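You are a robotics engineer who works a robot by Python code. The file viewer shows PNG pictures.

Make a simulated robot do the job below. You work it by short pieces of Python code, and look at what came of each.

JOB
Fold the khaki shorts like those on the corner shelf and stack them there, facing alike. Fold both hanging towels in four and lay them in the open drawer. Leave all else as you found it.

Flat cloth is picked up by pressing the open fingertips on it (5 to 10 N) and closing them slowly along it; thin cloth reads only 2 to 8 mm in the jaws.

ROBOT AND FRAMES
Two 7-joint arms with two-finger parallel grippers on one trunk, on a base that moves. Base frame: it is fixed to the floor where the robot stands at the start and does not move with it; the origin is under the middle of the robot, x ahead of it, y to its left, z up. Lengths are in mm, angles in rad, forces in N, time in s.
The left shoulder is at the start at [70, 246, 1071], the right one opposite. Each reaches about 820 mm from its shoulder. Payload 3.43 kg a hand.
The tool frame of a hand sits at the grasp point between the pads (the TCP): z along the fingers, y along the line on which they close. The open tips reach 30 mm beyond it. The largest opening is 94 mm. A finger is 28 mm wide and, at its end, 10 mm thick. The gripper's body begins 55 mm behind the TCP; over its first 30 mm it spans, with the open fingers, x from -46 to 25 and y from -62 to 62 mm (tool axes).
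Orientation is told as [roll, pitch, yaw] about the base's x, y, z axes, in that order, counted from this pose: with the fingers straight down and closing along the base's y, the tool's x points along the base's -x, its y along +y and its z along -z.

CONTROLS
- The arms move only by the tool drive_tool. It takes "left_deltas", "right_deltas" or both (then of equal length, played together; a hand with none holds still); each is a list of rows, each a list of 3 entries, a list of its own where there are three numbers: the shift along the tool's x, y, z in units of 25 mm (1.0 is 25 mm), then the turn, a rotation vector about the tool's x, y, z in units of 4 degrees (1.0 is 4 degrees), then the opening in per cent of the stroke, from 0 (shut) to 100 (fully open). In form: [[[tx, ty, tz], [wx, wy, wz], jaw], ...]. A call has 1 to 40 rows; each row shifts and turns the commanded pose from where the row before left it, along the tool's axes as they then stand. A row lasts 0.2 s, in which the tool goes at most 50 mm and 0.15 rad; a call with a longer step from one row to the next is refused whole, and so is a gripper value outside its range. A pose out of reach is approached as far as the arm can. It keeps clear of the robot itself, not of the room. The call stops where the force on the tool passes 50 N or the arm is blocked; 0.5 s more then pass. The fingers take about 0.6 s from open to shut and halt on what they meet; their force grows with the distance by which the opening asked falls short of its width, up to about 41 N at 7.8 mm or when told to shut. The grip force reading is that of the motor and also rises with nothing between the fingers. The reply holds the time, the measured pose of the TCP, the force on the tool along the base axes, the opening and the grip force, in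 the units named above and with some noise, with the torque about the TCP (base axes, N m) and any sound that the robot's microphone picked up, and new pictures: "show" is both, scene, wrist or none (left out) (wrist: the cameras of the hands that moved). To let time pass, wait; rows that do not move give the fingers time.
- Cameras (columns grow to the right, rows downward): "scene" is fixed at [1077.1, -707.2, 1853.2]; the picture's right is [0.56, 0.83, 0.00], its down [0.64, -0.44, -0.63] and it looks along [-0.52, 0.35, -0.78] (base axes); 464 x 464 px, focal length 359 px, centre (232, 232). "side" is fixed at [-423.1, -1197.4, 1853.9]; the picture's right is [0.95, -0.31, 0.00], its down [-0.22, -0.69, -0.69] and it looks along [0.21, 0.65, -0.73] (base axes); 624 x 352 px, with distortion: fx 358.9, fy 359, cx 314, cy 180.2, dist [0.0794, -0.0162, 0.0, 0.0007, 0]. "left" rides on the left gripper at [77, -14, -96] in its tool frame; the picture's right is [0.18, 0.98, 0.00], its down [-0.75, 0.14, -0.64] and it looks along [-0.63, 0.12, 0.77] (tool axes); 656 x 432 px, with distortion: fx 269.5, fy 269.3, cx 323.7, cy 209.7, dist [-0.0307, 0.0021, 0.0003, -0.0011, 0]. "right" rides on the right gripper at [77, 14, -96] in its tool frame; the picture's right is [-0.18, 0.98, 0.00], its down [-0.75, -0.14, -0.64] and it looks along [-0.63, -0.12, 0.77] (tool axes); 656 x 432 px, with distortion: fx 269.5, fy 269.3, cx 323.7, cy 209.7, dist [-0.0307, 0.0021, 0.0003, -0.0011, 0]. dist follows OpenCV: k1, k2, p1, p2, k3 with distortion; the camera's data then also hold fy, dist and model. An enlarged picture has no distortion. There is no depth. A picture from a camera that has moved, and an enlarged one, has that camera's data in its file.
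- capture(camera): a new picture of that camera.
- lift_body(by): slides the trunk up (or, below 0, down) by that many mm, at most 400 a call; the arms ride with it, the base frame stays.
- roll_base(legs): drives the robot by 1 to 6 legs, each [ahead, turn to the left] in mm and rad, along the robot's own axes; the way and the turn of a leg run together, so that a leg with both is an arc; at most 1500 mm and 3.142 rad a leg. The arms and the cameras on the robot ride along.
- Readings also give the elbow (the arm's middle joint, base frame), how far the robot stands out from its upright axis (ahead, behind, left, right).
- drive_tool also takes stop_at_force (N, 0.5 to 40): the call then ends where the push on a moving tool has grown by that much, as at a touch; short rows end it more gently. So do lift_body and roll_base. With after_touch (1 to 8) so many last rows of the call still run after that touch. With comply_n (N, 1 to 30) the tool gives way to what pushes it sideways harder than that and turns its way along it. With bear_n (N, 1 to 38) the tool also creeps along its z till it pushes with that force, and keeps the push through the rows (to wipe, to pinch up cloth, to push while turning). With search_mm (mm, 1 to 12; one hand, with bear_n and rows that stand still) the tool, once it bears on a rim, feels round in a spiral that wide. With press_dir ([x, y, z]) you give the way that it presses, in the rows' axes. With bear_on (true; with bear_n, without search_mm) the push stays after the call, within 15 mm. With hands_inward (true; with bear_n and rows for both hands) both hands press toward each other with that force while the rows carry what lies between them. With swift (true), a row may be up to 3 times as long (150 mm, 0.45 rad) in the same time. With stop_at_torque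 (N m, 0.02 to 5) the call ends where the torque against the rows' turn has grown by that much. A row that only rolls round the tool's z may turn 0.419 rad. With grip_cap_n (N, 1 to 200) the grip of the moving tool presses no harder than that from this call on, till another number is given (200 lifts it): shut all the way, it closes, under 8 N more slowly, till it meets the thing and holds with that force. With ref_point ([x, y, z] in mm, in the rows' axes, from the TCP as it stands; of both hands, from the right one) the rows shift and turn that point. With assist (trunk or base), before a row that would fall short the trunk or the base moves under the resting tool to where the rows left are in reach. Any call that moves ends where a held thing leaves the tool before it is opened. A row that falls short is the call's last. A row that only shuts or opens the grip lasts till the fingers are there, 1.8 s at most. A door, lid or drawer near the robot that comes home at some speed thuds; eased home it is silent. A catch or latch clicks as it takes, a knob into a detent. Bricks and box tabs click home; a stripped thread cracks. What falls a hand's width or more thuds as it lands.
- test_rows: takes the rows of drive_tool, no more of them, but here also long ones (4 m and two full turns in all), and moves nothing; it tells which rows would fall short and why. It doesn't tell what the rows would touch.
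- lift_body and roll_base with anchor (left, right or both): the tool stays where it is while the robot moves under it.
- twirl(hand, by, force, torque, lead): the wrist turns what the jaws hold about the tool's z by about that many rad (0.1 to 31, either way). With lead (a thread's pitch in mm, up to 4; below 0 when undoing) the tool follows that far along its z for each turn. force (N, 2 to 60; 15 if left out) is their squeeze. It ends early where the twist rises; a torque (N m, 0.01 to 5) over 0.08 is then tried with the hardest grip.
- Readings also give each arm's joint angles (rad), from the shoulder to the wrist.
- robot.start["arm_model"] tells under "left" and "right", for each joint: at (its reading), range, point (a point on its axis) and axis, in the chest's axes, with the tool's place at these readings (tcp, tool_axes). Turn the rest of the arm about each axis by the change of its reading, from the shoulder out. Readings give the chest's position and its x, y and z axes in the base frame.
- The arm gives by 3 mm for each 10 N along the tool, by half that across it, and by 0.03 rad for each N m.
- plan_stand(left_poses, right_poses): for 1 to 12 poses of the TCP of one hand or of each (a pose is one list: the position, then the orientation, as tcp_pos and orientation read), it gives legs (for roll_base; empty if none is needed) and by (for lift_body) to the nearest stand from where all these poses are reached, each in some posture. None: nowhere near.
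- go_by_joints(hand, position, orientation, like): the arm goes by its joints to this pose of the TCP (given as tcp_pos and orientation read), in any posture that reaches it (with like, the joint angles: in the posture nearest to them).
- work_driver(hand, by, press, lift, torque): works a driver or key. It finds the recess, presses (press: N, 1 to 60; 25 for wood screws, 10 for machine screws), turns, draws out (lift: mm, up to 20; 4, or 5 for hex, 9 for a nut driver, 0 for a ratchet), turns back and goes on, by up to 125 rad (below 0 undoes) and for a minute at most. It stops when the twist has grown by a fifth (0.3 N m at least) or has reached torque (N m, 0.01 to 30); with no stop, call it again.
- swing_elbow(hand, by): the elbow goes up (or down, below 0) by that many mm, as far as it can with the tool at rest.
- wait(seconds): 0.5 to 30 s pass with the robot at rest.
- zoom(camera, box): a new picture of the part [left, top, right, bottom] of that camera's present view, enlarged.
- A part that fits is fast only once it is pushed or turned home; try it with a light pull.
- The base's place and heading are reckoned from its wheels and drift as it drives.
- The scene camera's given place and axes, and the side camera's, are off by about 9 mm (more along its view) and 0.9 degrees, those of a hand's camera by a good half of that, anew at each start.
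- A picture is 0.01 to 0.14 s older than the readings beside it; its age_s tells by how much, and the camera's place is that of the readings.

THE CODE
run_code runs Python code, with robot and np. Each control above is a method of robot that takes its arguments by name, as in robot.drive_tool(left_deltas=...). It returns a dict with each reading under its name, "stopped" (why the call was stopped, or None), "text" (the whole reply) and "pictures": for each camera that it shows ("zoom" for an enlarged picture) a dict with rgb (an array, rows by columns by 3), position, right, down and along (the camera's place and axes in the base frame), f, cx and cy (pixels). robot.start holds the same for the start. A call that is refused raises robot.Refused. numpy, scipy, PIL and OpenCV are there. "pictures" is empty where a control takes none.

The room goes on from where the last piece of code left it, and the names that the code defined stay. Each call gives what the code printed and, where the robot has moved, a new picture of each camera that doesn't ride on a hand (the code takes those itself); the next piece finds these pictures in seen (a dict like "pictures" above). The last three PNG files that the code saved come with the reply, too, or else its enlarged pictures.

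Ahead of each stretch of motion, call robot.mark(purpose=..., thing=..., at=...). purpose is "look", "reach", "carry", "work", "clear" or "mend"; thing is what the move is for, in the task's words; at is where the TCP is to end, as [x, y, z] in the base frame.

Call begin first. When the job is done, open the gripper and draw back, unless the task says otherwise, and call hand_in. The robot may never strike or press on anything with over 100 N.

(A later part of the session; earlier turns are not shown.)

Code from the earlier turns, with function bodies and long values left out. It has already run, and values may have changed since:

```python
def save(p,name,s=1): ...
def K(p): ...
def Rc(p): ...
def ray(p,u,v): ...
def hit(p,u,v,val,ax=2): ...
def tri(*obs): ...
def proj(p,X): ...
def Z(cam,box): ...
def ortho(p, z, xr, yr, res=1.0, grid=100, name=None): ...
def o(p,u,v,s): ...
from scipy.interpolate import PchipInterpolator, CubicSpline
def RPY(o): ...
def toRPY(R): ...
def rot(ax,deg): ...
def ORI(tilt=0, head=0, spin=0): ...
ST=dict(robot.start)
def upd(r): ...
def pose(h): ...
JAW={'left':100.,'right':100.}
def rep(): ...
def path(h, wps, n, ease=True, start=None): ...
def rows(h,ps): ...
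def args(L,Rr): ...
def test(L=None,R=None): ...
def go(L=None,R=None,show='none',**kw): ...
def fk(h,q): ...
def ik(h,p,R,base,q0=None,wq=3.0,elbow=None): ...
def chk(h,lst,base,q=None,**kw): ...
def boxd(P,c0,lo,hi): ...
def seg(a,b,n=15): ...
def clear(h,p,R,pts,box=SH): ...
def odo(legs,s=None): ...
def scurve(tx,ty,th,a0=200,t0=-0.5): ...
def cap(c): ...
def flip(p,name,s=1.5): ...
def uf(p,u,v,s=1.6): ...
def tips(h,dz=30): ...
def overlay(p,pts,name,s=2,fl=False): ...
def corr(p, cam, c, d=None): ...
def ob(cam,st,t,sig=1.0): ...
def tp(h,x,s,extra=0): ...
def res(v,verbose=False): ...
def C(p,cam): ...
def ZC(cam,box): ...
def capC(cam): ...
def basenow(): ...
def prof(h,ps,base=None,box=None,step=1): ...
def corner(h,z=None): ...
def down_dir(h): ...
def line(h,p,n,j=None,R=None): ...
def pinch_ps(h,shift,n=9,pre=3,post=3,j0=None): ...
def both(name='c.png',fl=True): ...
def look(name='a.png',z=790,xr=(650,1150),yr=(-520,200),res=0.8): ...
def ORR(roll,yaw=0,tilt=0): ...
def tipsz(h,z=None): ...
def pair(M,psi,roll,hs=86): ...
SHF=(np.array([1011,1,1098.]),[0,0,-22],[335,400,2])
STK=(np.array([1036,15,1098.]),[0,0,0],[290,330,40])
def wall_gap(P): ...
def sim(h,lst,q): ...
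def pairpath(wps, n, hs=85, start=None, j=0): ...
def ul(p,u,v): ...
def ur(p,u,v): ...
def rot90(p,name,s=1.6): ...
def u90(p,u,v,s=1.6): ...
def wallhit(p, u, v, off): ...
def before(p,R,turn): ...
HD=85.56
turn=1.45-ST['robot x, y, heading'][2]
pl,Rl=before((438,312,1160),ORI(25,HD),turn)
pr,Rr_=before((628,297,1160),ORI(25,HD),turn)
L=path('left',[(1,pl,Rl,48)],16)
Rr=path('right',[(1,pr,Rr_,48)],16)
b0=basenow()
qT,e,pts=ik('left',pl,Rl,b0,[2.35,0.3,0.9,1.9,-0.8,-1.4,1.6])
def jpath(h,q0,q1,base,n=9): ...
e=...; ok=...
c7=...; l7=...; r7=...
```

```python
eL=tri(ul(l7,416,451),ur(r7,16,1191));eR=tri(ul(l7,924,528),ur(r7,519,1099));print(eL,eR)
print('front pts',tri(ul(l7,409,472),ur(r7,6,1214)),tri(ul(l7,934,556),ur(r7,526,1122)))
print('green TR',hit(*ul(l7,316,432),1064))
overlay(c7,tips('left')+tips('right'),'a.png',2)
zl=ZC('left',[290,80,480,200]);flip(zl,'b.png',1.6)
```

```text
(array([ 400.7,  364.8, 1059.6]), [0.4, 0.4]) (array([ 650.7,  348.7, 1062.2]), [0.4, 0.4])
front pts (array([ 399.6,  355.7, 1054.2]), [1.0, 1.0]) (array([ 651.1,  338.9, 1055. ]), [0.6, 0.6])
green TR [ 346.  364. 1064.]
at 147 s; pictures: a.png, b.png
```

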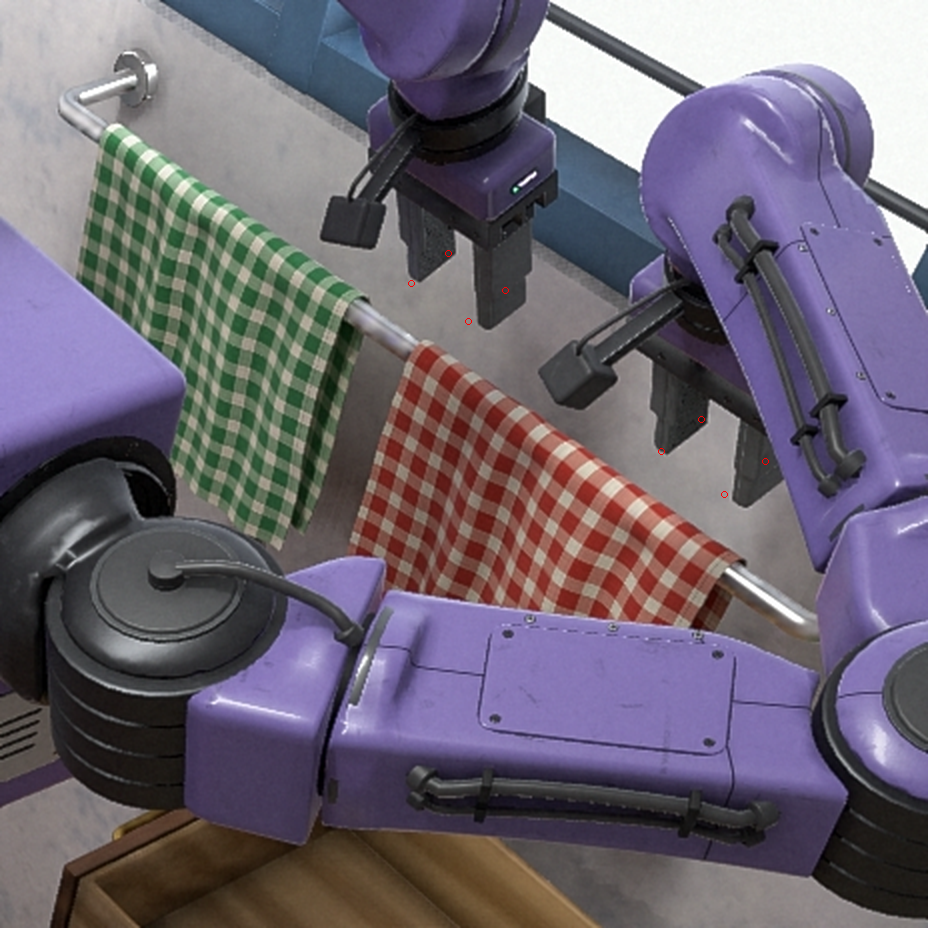

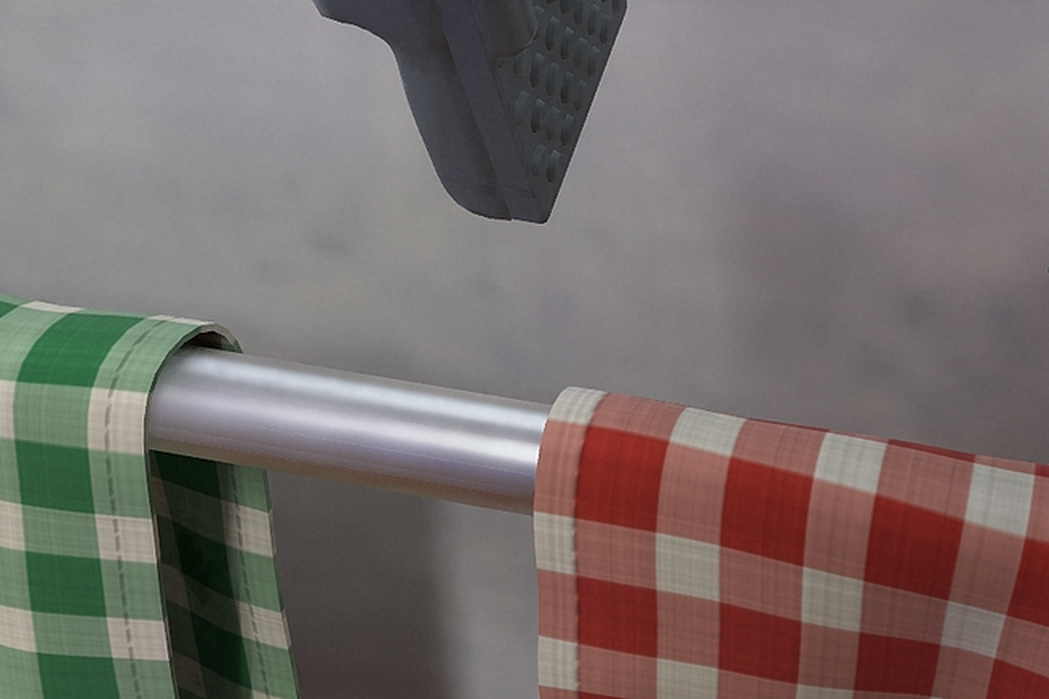

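```python
HD=86.0
ud=np.array([np.sin(np.radians(HD)),-np.cos(np.radians(HD)),0]);nd=np.array([np.cos(np.radians(HD)),np.sin(np.radians(HD)),0])
Rg=ORI(12,HD)
cL=np.array([400.5,359,1053.]);cR=np.array([651,341.5,1053.5])
gL=cL+31*ud-40*Rg[:,2];gR=cR-31*ud-40*Rg[:,2];print(gL,gR)
robot.mark(purpose='reach',thing='red towel, on the rail',at=gR.round().tolist())
L=path('left',[(1,gL-12*Rg[:,2],Rg,47)],7);Rr=path('right',[(1,gR-12*Rg[:,2],Rg,47)],7)
L2=path('left',[(1,gL+17*ud,Rg,47)],4,start=L[-1]);R2=path('right',[(1,gR-17*ud,Rg,47)],4,start=Rr[-1])
test(L+L2,Rr+R2)
r=go(L,Rr);rep()
l7=capC('left');r7=capC('right')
def tl(h,d): 
    p,R=pose(h);return [q+R[:,2]*d for q in tips(h,30)]
overlay(l7,tl('left',12),'a.png',1.6,True);overlay(r7,tl('right',12),'b.png',1.6,True)
c7=ZC('scene',[335,85,435,185]);overlay(c7,tl('left',12)+tl('right',12),'c.png',2)
```

```text
[ 430.8  348.5 1092.1] [ 619.5  335.4 1092.6]
left_deltas max step 11.6 mm 2.2 deg
right_deltas max step 11.5 mm 2.2 deg
every row is in reach
left [ 431.   346.  1103.3] [  0.  -12.1  85.8] gap 43.9 gf 0.2 F [0.6 0.8 0. ] elb [144.0, 158.0, 1392.0] q [2.22, 0.22, 0.96, 1.59, -0.74, -1.31, 1.54]
right [ 619.2  332.9 1104.4] [  0.1 -12.   86. ] gap 43.9 gf 0.1 F [ 0.6 -0.6 -0.2] elb [853.0, 57.0, 1262.0] q [1.7, 0.79, 1.57, 1.77, -1.04, -1.84, 1.52]
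base [386.3, -179.3, 1.453] chest [391.7, -183.2, 1231.5] stopped None t 148.5
at 149 s; pictures: scene, side, a.png, b.png, c.png
```

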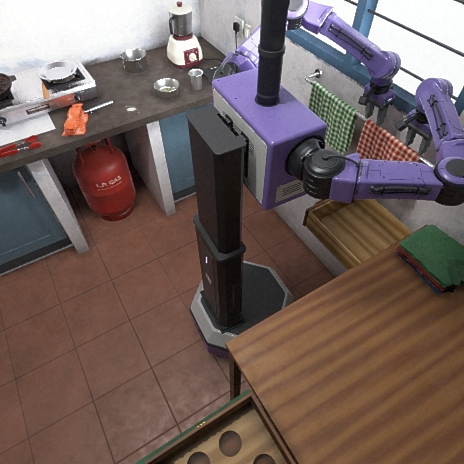

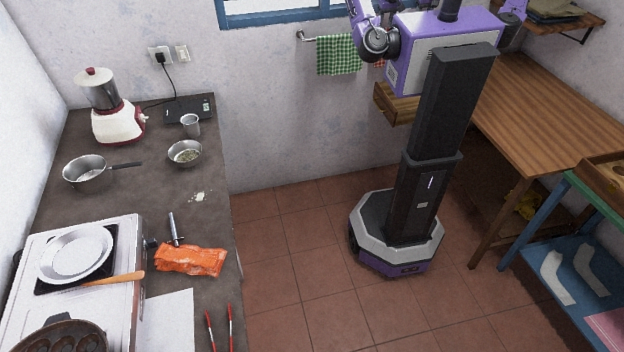

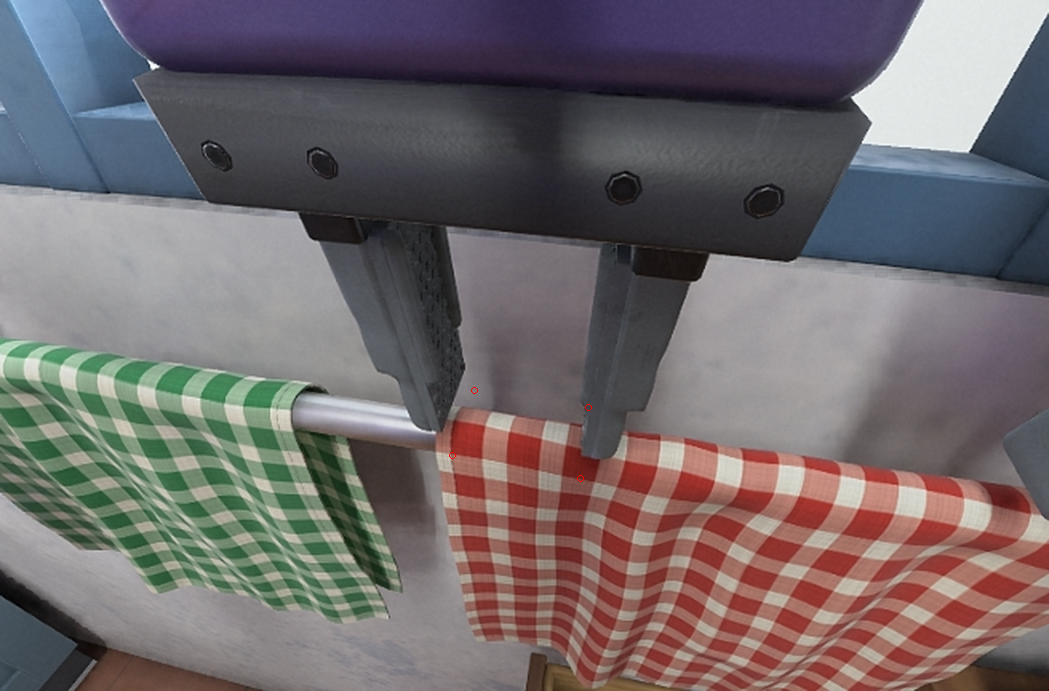

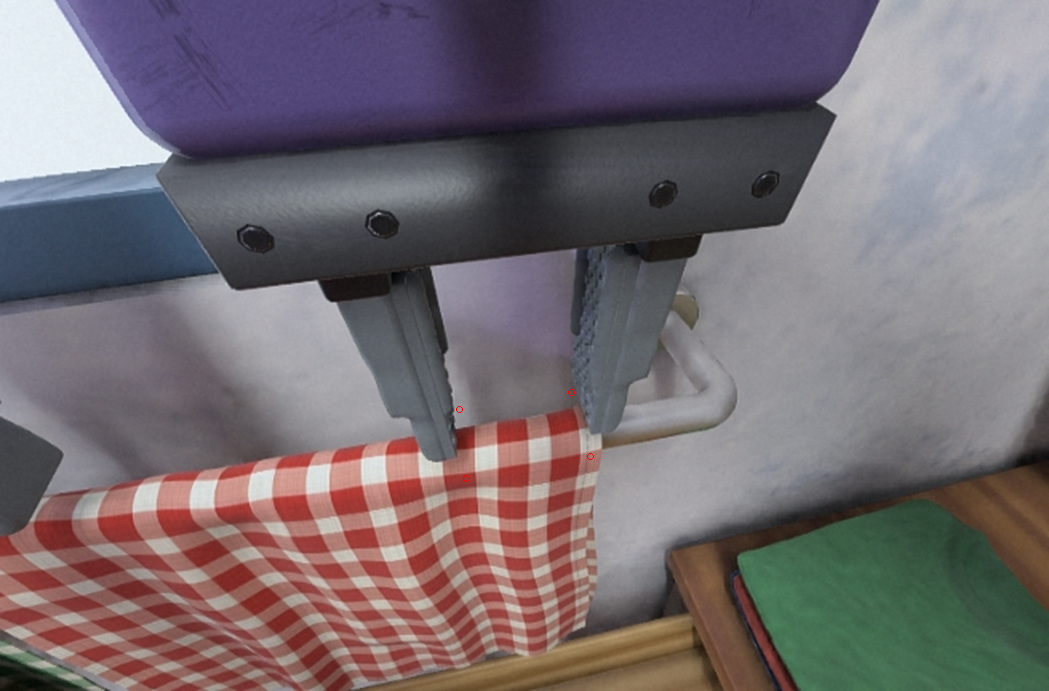

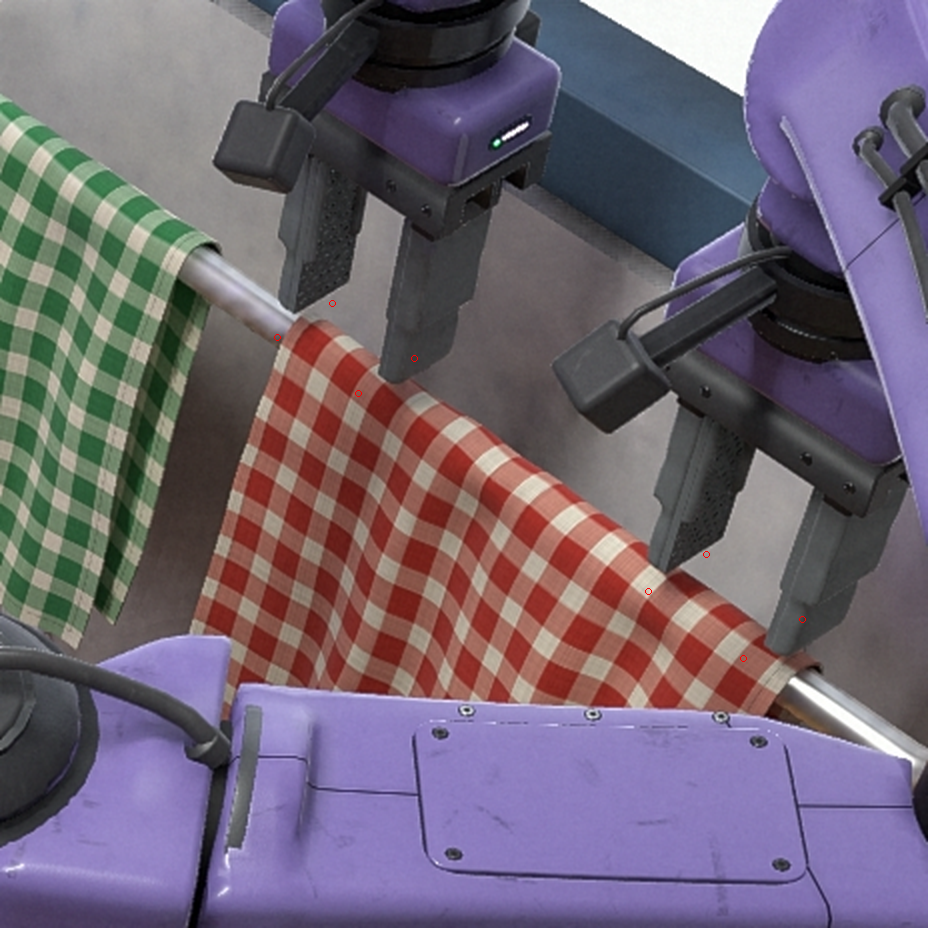

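```python
r=go(line('left',gL+1.5*nd+5*Rg[:,2],5,R=Rg),line('right',gR+1.5*nd+5*Rg[:,2],5,R=Rg),stop_at_force=4);rep()
robot.mark(purpose='work',thing='red towel, pinch both ends on the rail',at=(gR-17*ud).round().tolist())
r=go(pinch_ps('left',17*ud,n=7,pre=4),pinch_ps('right',-17*ud,n=7,pre=4),bear_n=6);rep()
l7,r7=both('a.png')
c7=ZC('scene',[335,85,435,185]);save(c7,'c.png',2)
```

```text
STOPPED: stopped in row 5 (left hand): the force on the tool changed by as much as was asked; the commanded pose now lies on the row's line, as far along as the tool got
left [ 430.6  350.3 1089.1] [  0.  -12.1  85.9] gap 43.9 gf 0.0 F [-0.2  0.2  0.4] elb [148.0, 162.0, 1386.0] q [2.19, 0.21, 0.95, 1.58, -0.76, -1.28, 1.53]
right [ 619.4  337.2 1089. ] [  0.1 -12.1  86. ] gap 43.9 gf 0.0 F [ 0.2 -0.5  0.3] elb [852.0, 59.0, 1256.0] q [1.68, 0.78, 1.56, 1.76, -1.09, -1.8, 1.5]
base [386.3, -179.3, 1.453] chest [391.3, -183.4, 1231.5] stopped stopped in row 5 (left hand): the force on the tool changed by as much as was asked; the commanded pose now lies on the row's line, as far along as the tool got t 150.4
left [ 446.   348.6 1089.3] [ -0.2 -12.2  86. ] gap 2.6 gf 41.2 F [-1.4 -0.4  7.3] elb [162.0, 163.0, 1384.0] q [2.18, 0.16, 0.95, 1.54, -0.74, -1.28, 1.54]
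right [ 602.2  337.7 1088.4] [  0.  -12.3  86. ] gap 2.3 gf 40.9 F [ 1.4 -2.6  5. ] elb [842.0, 68.0, 1259.0] q [1.69, 0.73, 1.54, 1.75, -1.09, -1.79, 1.53]
base [386.3, -179.3, 1.453] chest [391.0, -185.3, 1231.5] stopped None t 153.6
at 155 s; pictures: scene, side, a.png, c.png
```

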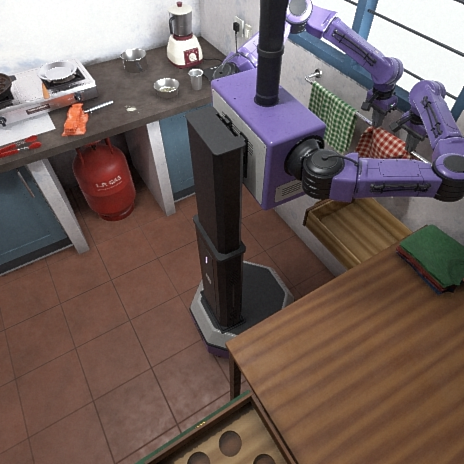

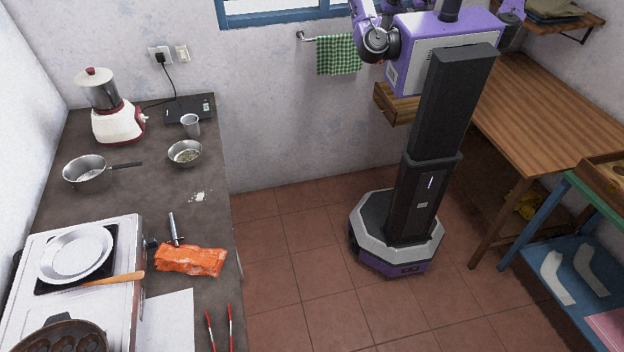

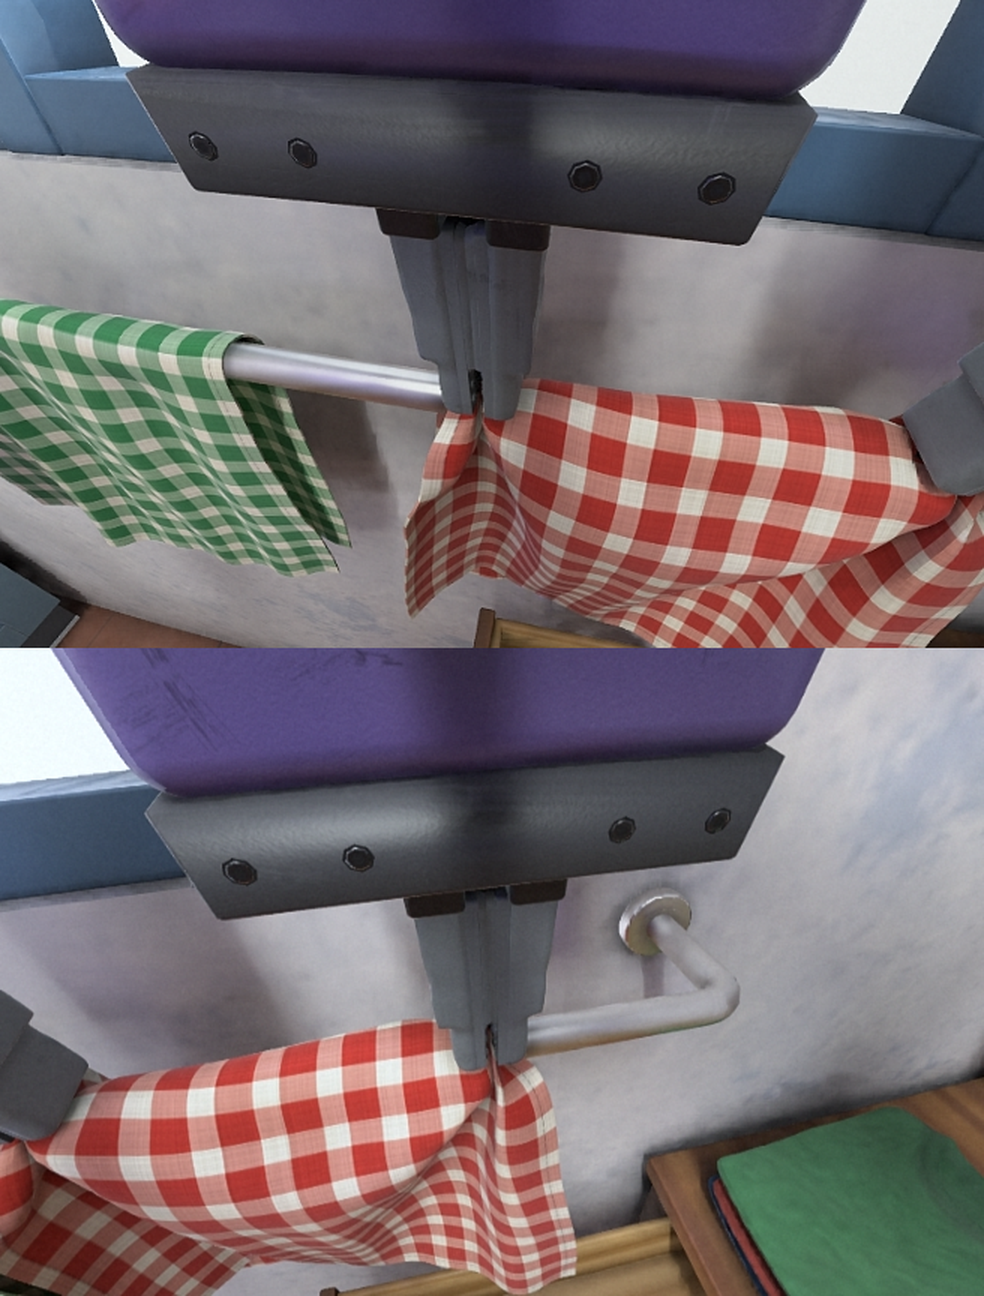

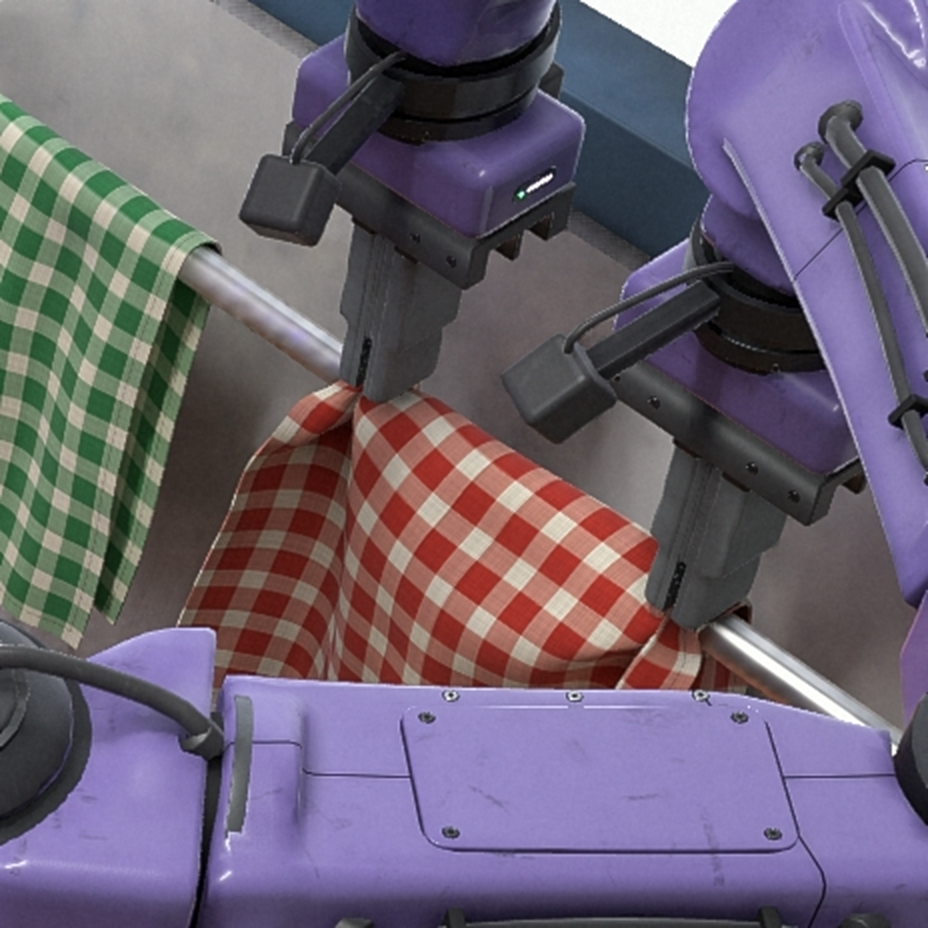

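```python
def ride(wps,n,j=0):
    # both hands as one rigid pair: wps (t, shift of the middle, yaw, extra tilt about the closing axis)
    pl,Rl=pose('left');pr,Rr_=pose('right');M=(pl+pr)/2
    ts=np.array([0]+[w[0] for w in wps],float);V=np.array([[0,0,0,0,0]]+[list(w[1])+[w[2],w[3]] for w in wps],float)
    a=min(0.25,3/n);uu=np.linspace(0,1,1001);v=np.minimum(1,np.minimum(uu,1-uu)/a+0.15);s=np.cumsum(v);s=(s-s[0])/(s[-1]-s[0]);u=np.interp(np.arange(1,n+1)/n,uu,s)
    X=PchipInterpolator(ts/ts[-1],V)(np.clip(u,0,1));L=[];Rr=[]
    for x in X:
        B=rot('z',x[3]);T=rot('y',-x[4])
        L.append((M+x[:3]+B@(pl-M),B@Rl@T,j));Rr.append((M+x[:3]+B@(pr-M),B@Rr_@T,j))
    return L,Rr
up=np.array([0,0,1.])
robot.mark(purpose='carry',thing='red towel',at=[590,190,1300])
L,Rr=ride([(0.3,-10*nd+80*up,0,2),(0.68,-60*nd+180*up,0,8),(1,-140*nd+215*up,0,12)],14)
print(np.degrees(toRPY(L[-1][1])));test(L,Rr)
r=go(L,Rr);rep()
l7,r7=both('a.png')
c7=ZC('scene',[300,10,464,190]);save(c7,'c.png',2)
```

```text
[ -0.2 -24.2  86.1]
left_deltas max step 27.3 mm 1.5 deg
right_deltas max step 27.3 mm 1.5 deg
every row is in reach
left [ 438.2  211.7 1301. ] [ -0.1 -23.6  86. ] gap 2.6 gf 40.9 F [ 0.2  1.6 -0.5] elb [108.0, 49.0, 1486.0] q [2.72, 0.31, 1.21, 1.83, -0.43, -1.62, 1.83]
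right [ 592.5  200.4 1300.4] [  0.  -23.9  86.2] gap 2.3 gf 40.7 F [ 0.3  0.2 -0.1] elb [871.0, -15.0, 1361.0] q [2.26, 0.91, 1.64, 2.1, -0.55, -2.12, 1.9]
base [386.3, -179.3, 1.453] chest [391.4, -183.0, 1231.6] stopped None t 158.4
at 160 s; pictures: scene, side, a.png, c.png
```

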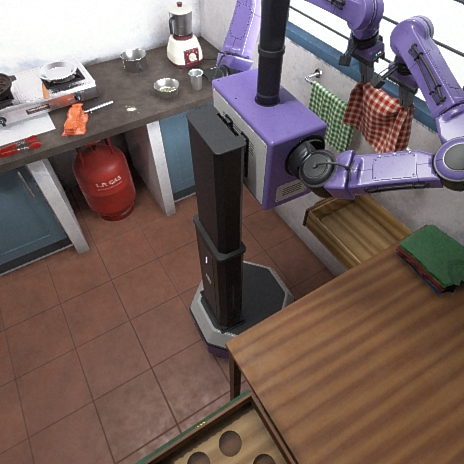

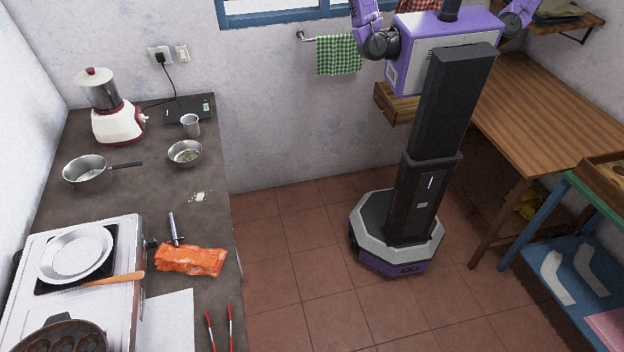

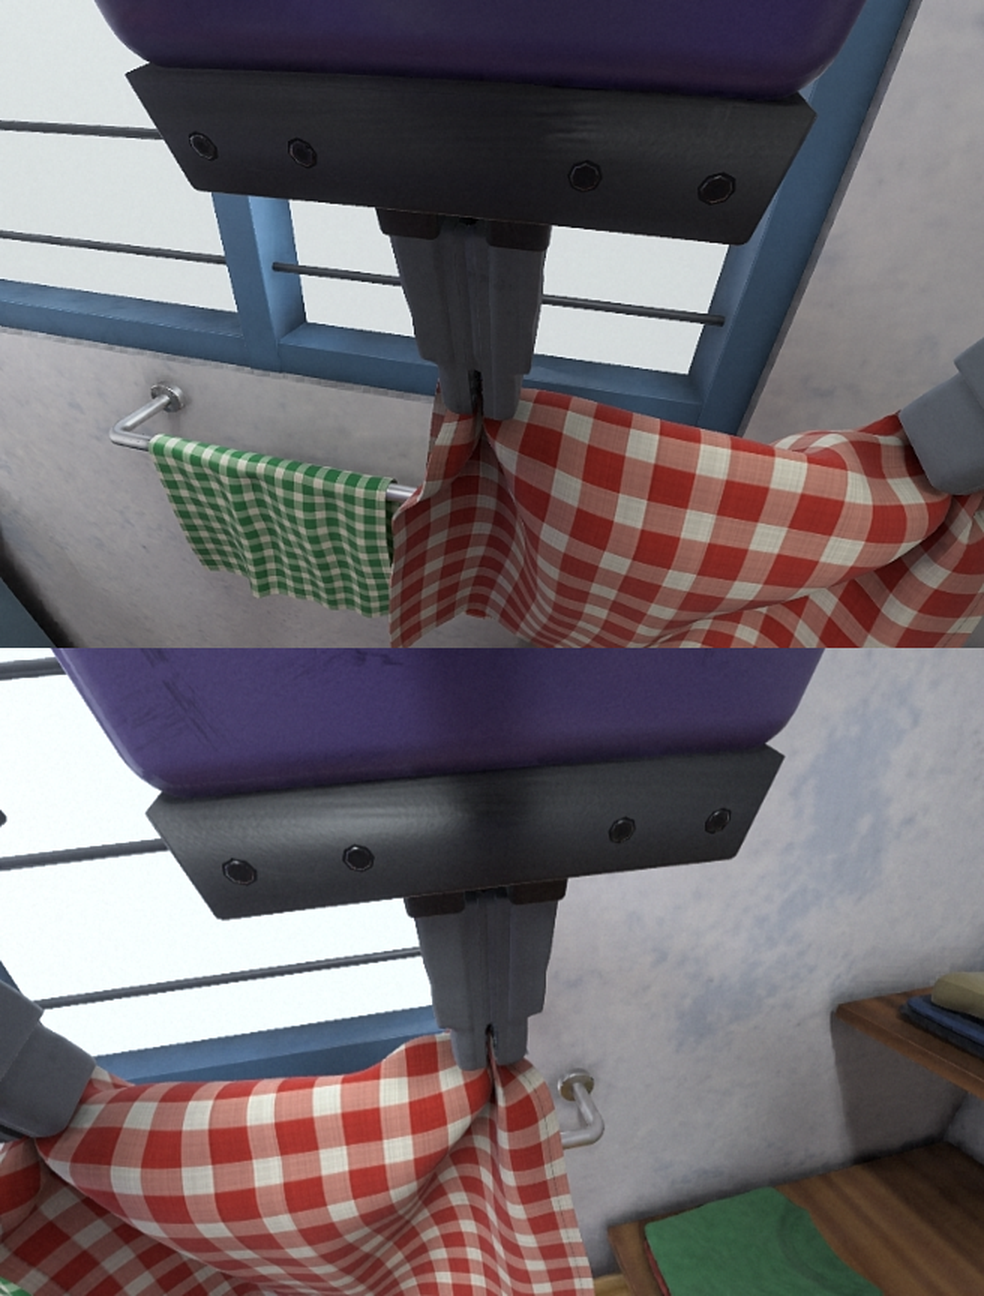

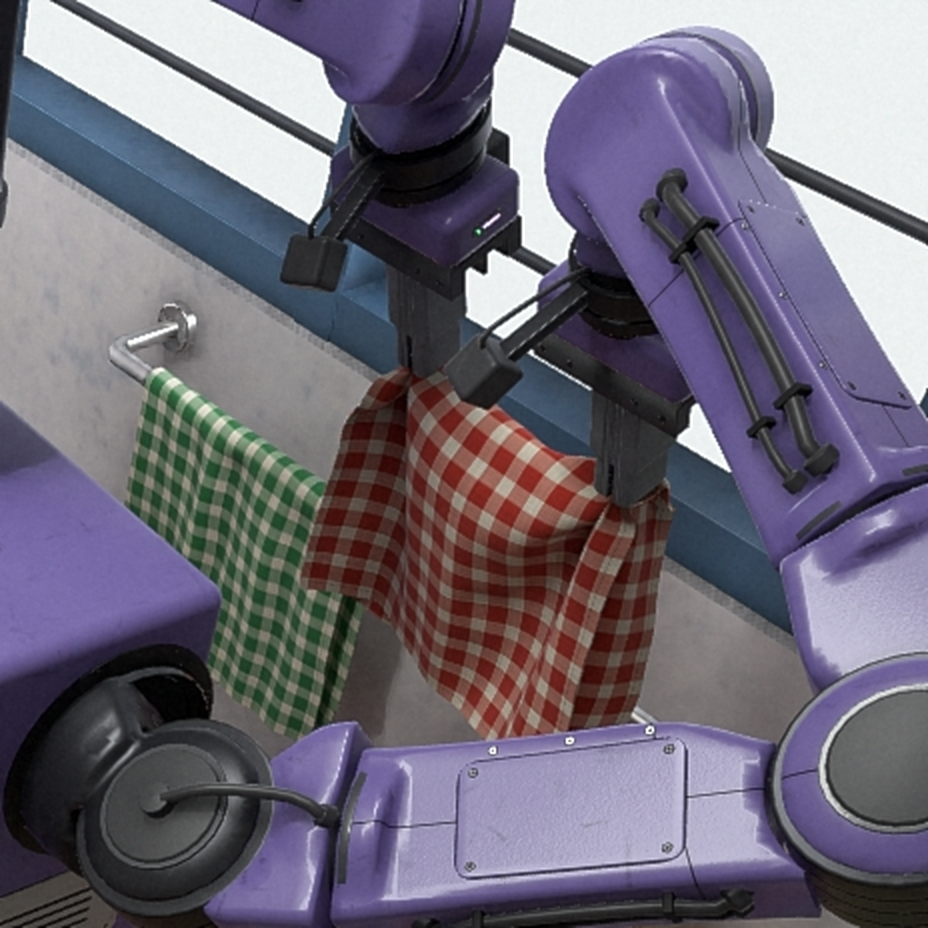

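```python
robot.mark(purpose='carry',thing='red towel, to the table',at=[1020,-278,1040])
r=upd(robot.roll_base(legs=[[0,-1.36]]));rep()
def two(wps,n,hs,j=0):
    # wps: (t, middle, heading, tilt); hands side by side along the closing axis
    pl,Rl=pose('left');pr,Rr_=pose('right');d=pl-pr;h0=np.degrees(np.arctan2(d[1],d[0]))-90;z=Rl[:,2]
    t0=np.degrees(np.arctan2(z@[np.cos(np.radians(h0)),np.sin(np.radians(h0)),0],-z[2]))
    ts=np.array([0]+[w[0] for w in wps],float);V=np.array([list((pl+pr)/2)+[h0,t0]]+[list(w[1])+[w[2],w[3]] for w in wps],float)
    a=min(0.25,3/n);uu=np.linspace(0,1,1001);v=np.minimum(1,np.minimum(uu,1-uu)/a+0.15);s=np.cumsum(v);s=(s-s[0])/(s[-1]-s[0]);u=np.interp(np.arange(1,n+1)/n,uu,s)
    X=PchipInterpolator(ts/ts[-1],V)(np.clip(u,0,1));L=[];Rr=[]
    for x in X:
        R=ORI(x[4],x[3]);L.append((x[:3]+hs*R[:,1],R,j));Rr.append((x[:3]-hs*R[:,1],R,j))
    return L,Rr
hs=np.linalg.norm(pose('left')[0]-pose('right')[0])/2;print(hs)
L,Rr=two([(0.55,(960,-225,1150),0,25),(1,(1055,-200,1040),0,28)],14,hs+1)
test(L,Rr);b0=basenow()
sim('left',[((p,R),b0) for p,R,j in L[1::4]+L[-1:]],ST['left_joint angles'])
r=go(L,Rr);rep()
c7=ZC('scene',[280,264,464,464]);save(c7,'a.png',2);s7=ZC('side',[490,50,624,180]);save(s7,'b.png',1.6)
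```

```text
left [ 787.1 -140.3 1300.7] [ -0.1 -23.7   9. ] gap 2.3 gf 41.3 F [ 1.3 -0.3 -0.4] elb [554.0, 144.0, 1486.0] q [2.72, 0.31, 1.2, 1.83, -0.43, -1.62, 1.83]
right [ 810.3 -293.3 1300.2] [ -0.1 -23.9   8.7] gap 2.3 gf 40.8 F [-0.4 -0.6  0. ] elb [662.0, -613.0, 1362.0] q [2.27, 0.91, 1.63, 2.1, -0.55, -2.12, 1.9]
base [392.4, -181.4, 0.107] chest [391.5, -182.7, 1231.6] stopped None t 163.6
77.37488287551716
left_deltas max step 36.7 mm 1.8 deg
right_deltas max step 33.3 mm 1.8 deg
every row is in reach
l [ 817. -142. 1277.] err 0 [2.63, 0.29, 1.18, 1.8, -0.54, -1.55, 1.77] elb [ 578.  142. 1475.] [413. 396. 291. 461.] wall 205
l [ 925. -147. 1185.] err 0 [2.31, 0.19, 1.09, 1.58, -0.85, -1.33, 1.54] elb [ 653.  121. 1418.] [285. 268. 173. 348.] wall 220
l [1007. -140. 1099.] err 0 [2.06, 0.07, 1.01, 1.3, -1.03, -1.18, 1.38] elb [ 698.   94. 1353.] [184. 167.  97. 256.] wall 243
l [1055. -122. 1040.] err 0 [1.88, 0.02, 0.97, 1.09, -1.13, -1.06, 1.25] elb [ 716.   82. 1304.] [120. 104.  66. 204.] wall 254
l [1055. -122. 1040.] err 0 [1.88, 0.02, 0.97, 1.09, -1.13, -1.06, 1.25] elb [ 716.   82. 1304.] [120. 104.  66. 204.] wall 254
left [1054.4 -122.6 1039.9] [  0.2 -28.    0. ] gap 2.3 gf 41.5 F [ 1.  -0.6 -0.9] elb [717.0, 82.0, 1305.0] q [1.88, 0.02, 0.97, 1.09, -1.14, -1.07, 1.27]
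right [1054.8 -278.8 1039.8] [  0.1 -27.8   0.1] gap 2.3 gf 41.7 F [ 0.   0.  -0.3] elb [753.0, -538.0, 1230.0] q [1.57, 0.62, 1.51, 1.49, -1.56, -1.47, 1.48]
base [392.4, -181.4, 0.109] chest [391.6, -183.3, 1233.2] stopped None t 168.0
at 168 s; pictures: scene, side, a.png, b.png
```

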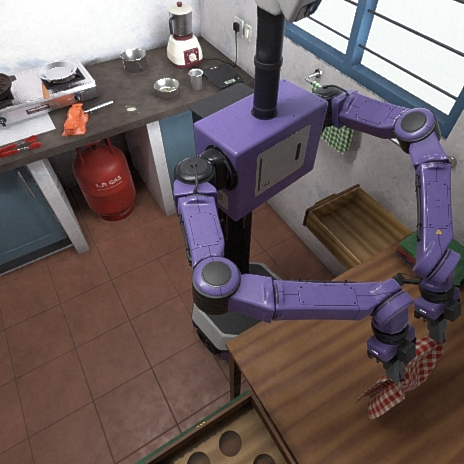

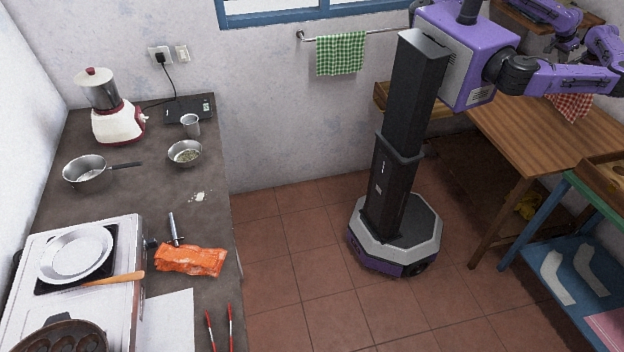

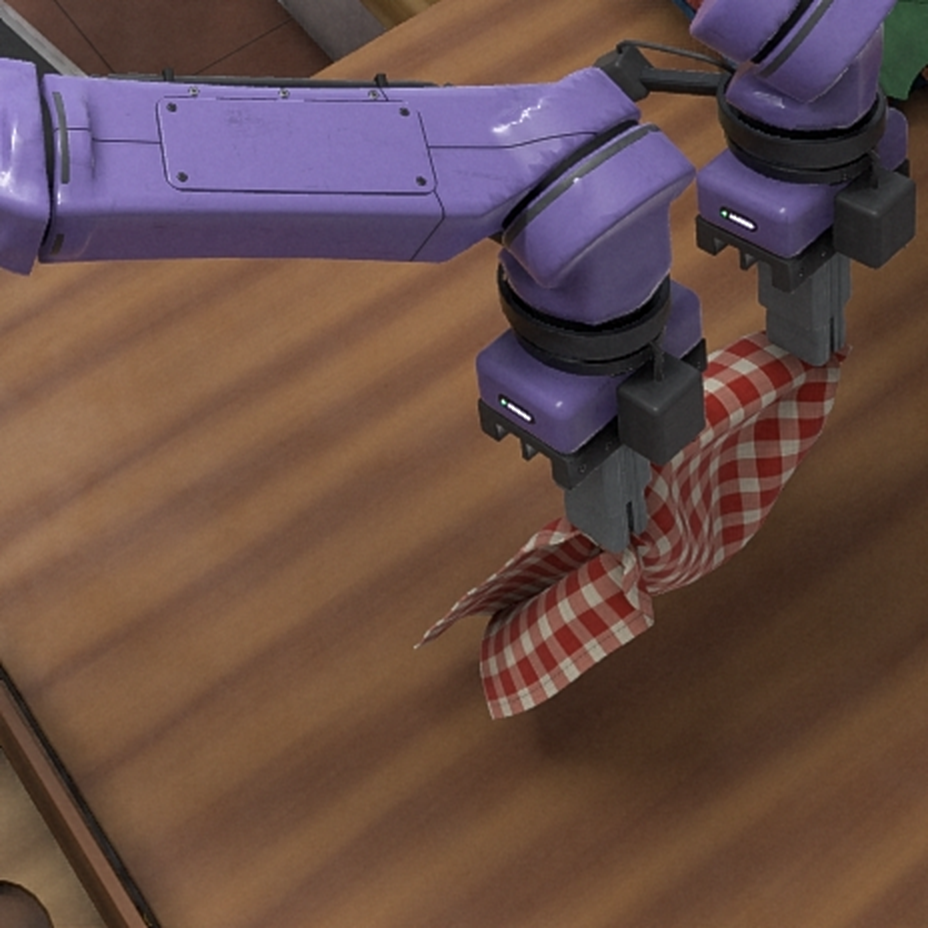

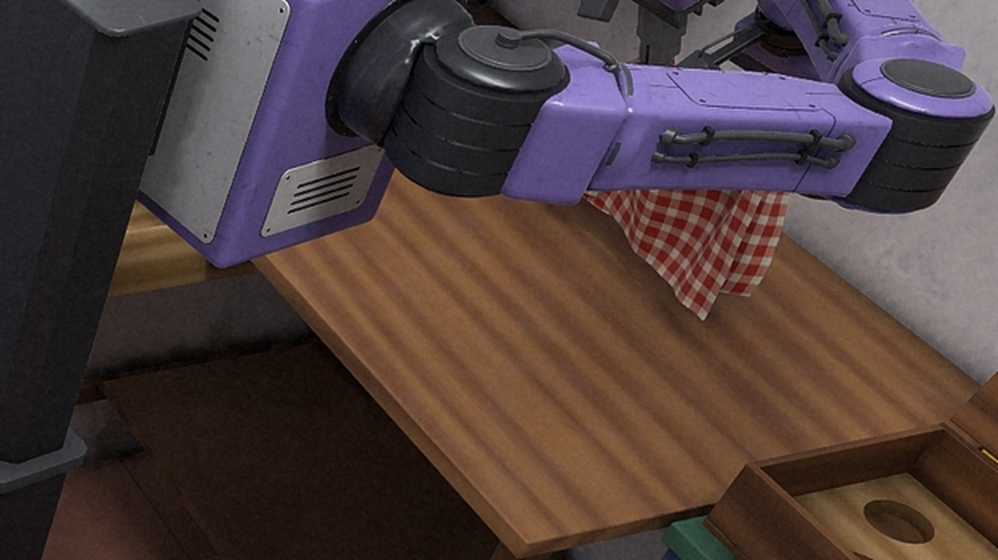

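```python
robot.mark(purpose='work',thing='red towel, lay it halved on the table',at=[800,-278,862])
L,Rr=two([(0.18,(1035,-200,1000),0,30),(0.68,(885,-200,880),0,48),(1,(800,-200,860),0,52)],20,hs+2)
test(L,Rr);r=go(L,Rr);rep()
c7=ZC('scene',[260,260,420,420]);save(c7,'a.png',2);s7=ZC('side',[490,80,610,170]);save(s7,'b.png',1.6)
l7,r7=both('c.png')
```

```text
left_deltas max step 24.7 mm 2.5 deg
right_deltas max step 24.7 mm 2.5 deg
every row is in reach
left [ 800.2 -120.7  861.1] [  0.1 -51.8   0. ] gap 2.3 gf 40.7 F [ 0.8  0.2 -1. ] elb [720.0, 118.0, 1204.0] q [1.55, 0.14, 0.76, 2.02, -2.35, -1.68, 2.85]
right [ 801.  -279.6  859.6] [  0.1 -52.2   0.1] gap 2.3 gf 40.8 F [0.1 0.5 0.9] elb [693.0, -585.0, 1109.0] q [1.04, 0.79, 1.14, 2.21, -2.71, -1.83, 2.54]
base [392.4, -181.4, 0.109] chest [391.4, -183.5, 1232.0] stopped None t 172.8
at 173 s; pictures: scene, side, a.png, b.png, c.png
```

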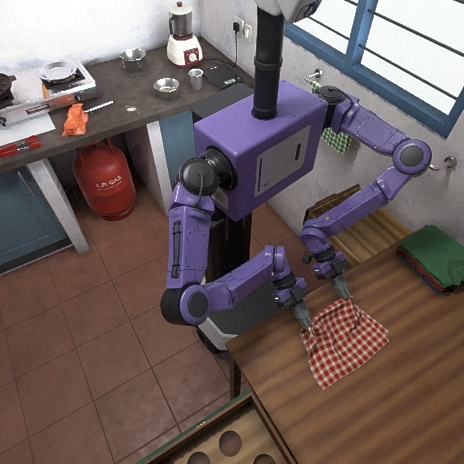

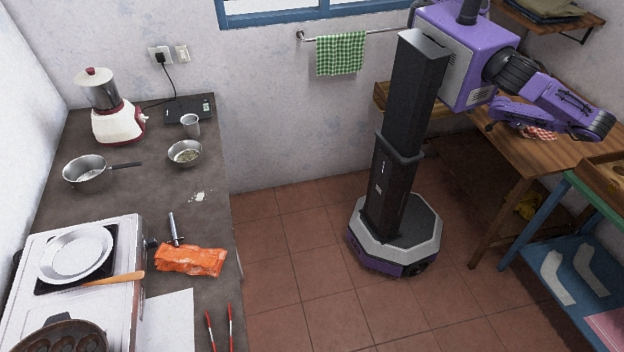

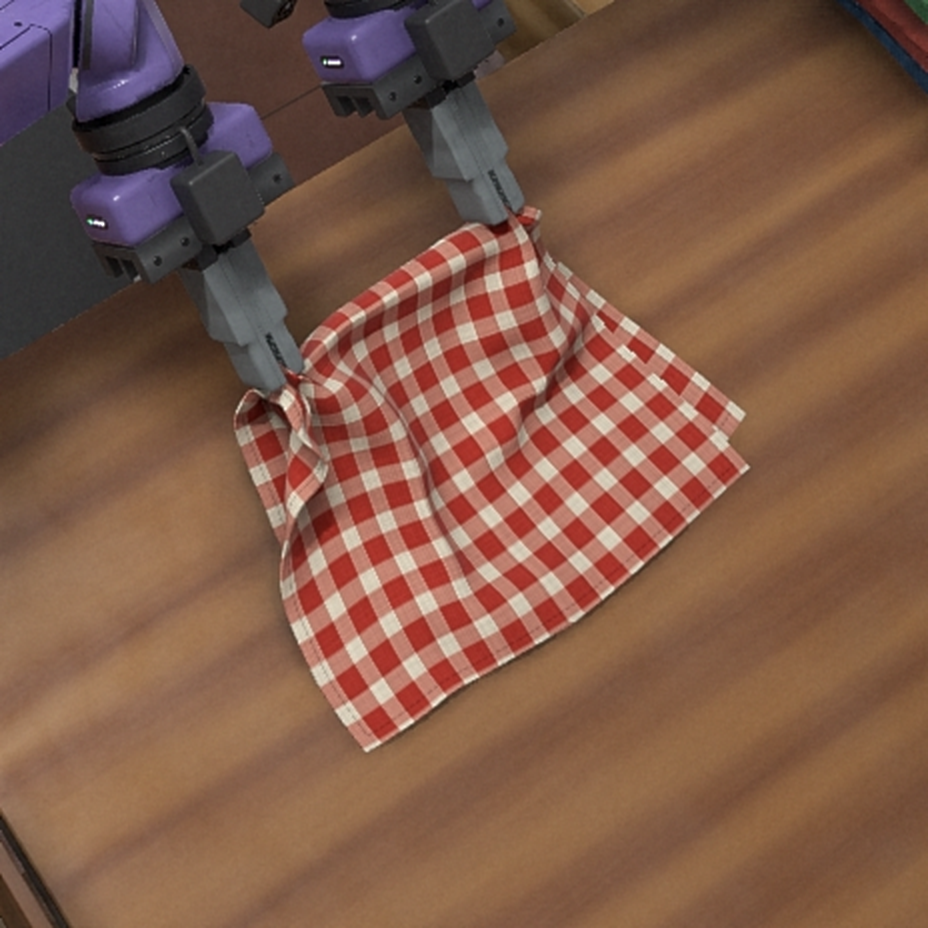

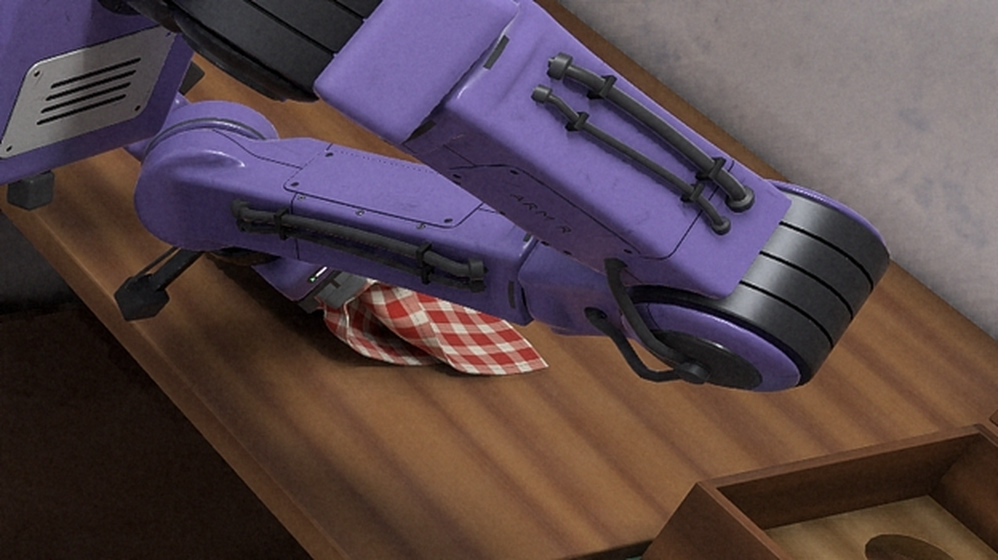

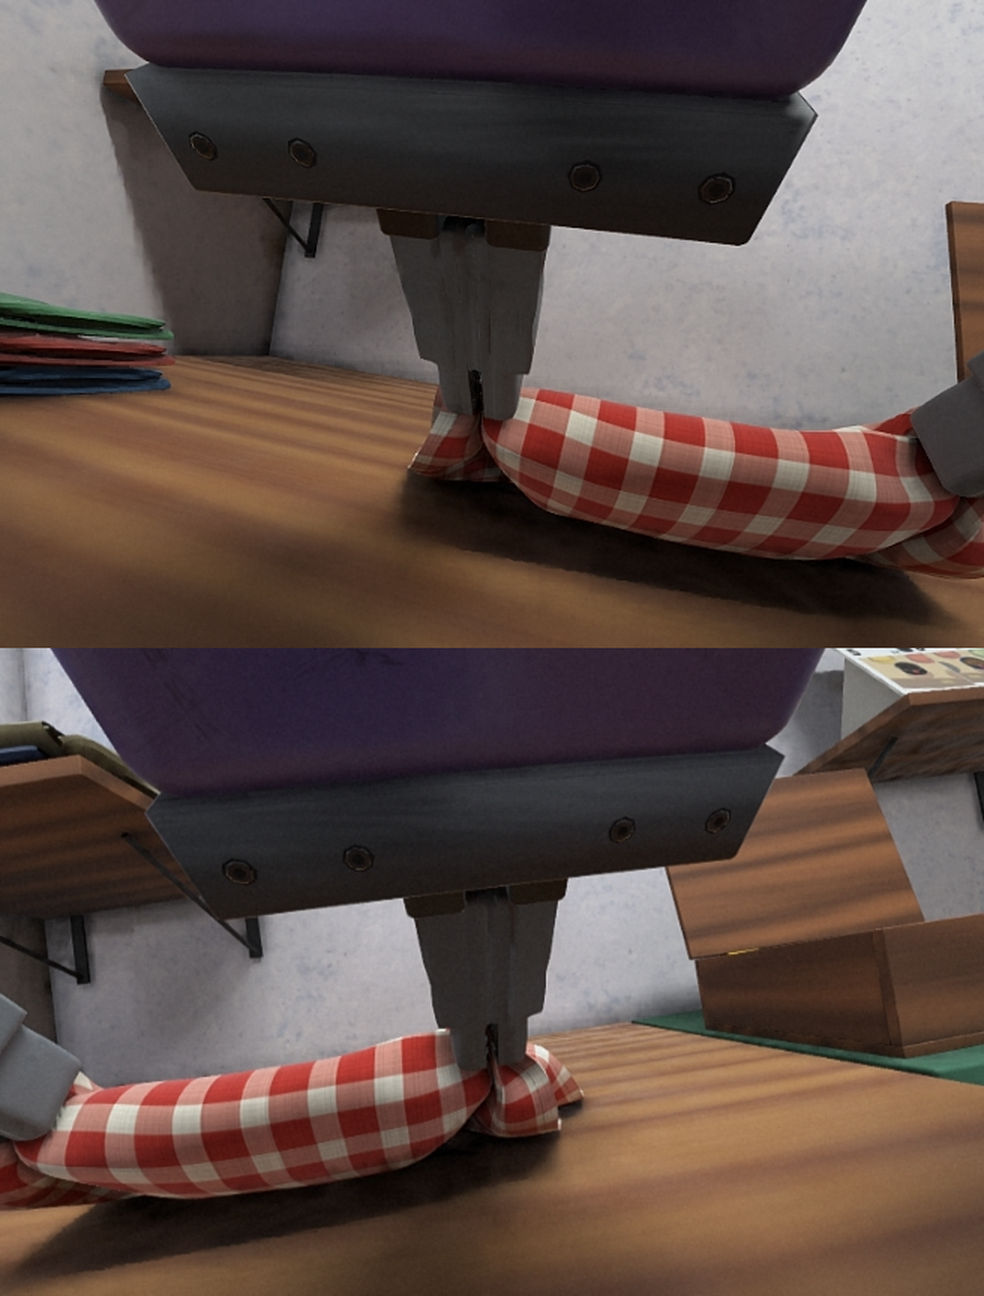

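```python
L,Rr=two([(1,(785,-200,826),0,42)],5,hs+2);r=go(L,Rr)
L,Rr=two([(1,(784,-200,809),0,42)],5,hs+2);r=go(L,Rr,stop_at_force=3.5);rep()
def spread_ps(h,shift,j1,n=7,pre=2):
    p,R=pose(h);ps=[(p,R,JAW[h])]*pre
    for i,j in enumerate(np.linspace(0,j1,n+1)[1:]): ps.append((p+np.array(shift,float)*(i+1)/n,R,float(j)))
    return ps+[ps[-1]]
l7,r7=both('c.png')
c7=ZC('scene',[270,270,400,400]);save(c7,'a.png',2)
```

```text
STOPPED: stopped in row 4 (left hand): the force on the tool changed by as much as was asked; the commanded pose now lies on the row's line, as far along as the tool got
left [ 784.8 -120.6  821.6] [ -0.1 -42.    0. ] gap 2.3 gf 40.8 F [1.3 0.1 0.5] elb [720.0, 115.0, 1194.0] q [1.52, 0.12, 0.74, 1.97, -2.32, -1.49, 2.75]
right [ 784.6 -278.8  820.6] [ -0.2 -41.5   0.1] gap 2.3 gf 41.4 F [0.1 0.2 0.4] elb [694.0, -581.0, 1104.0] q [1.03, 0.77, 1.14, 2.16, -2.6, -1.7, 2.46]
base [392.4, -181.4, 0.109] chest [391.4, -183.2, 1230.9] stopped stopped in row 4 (left hand): the force on the tool changed by as much as was asked; the commanded pose now lies on the row's line, as far along as the tool got t 175.7
at 176 s; pictures: scene, side, c.png, a.png
```

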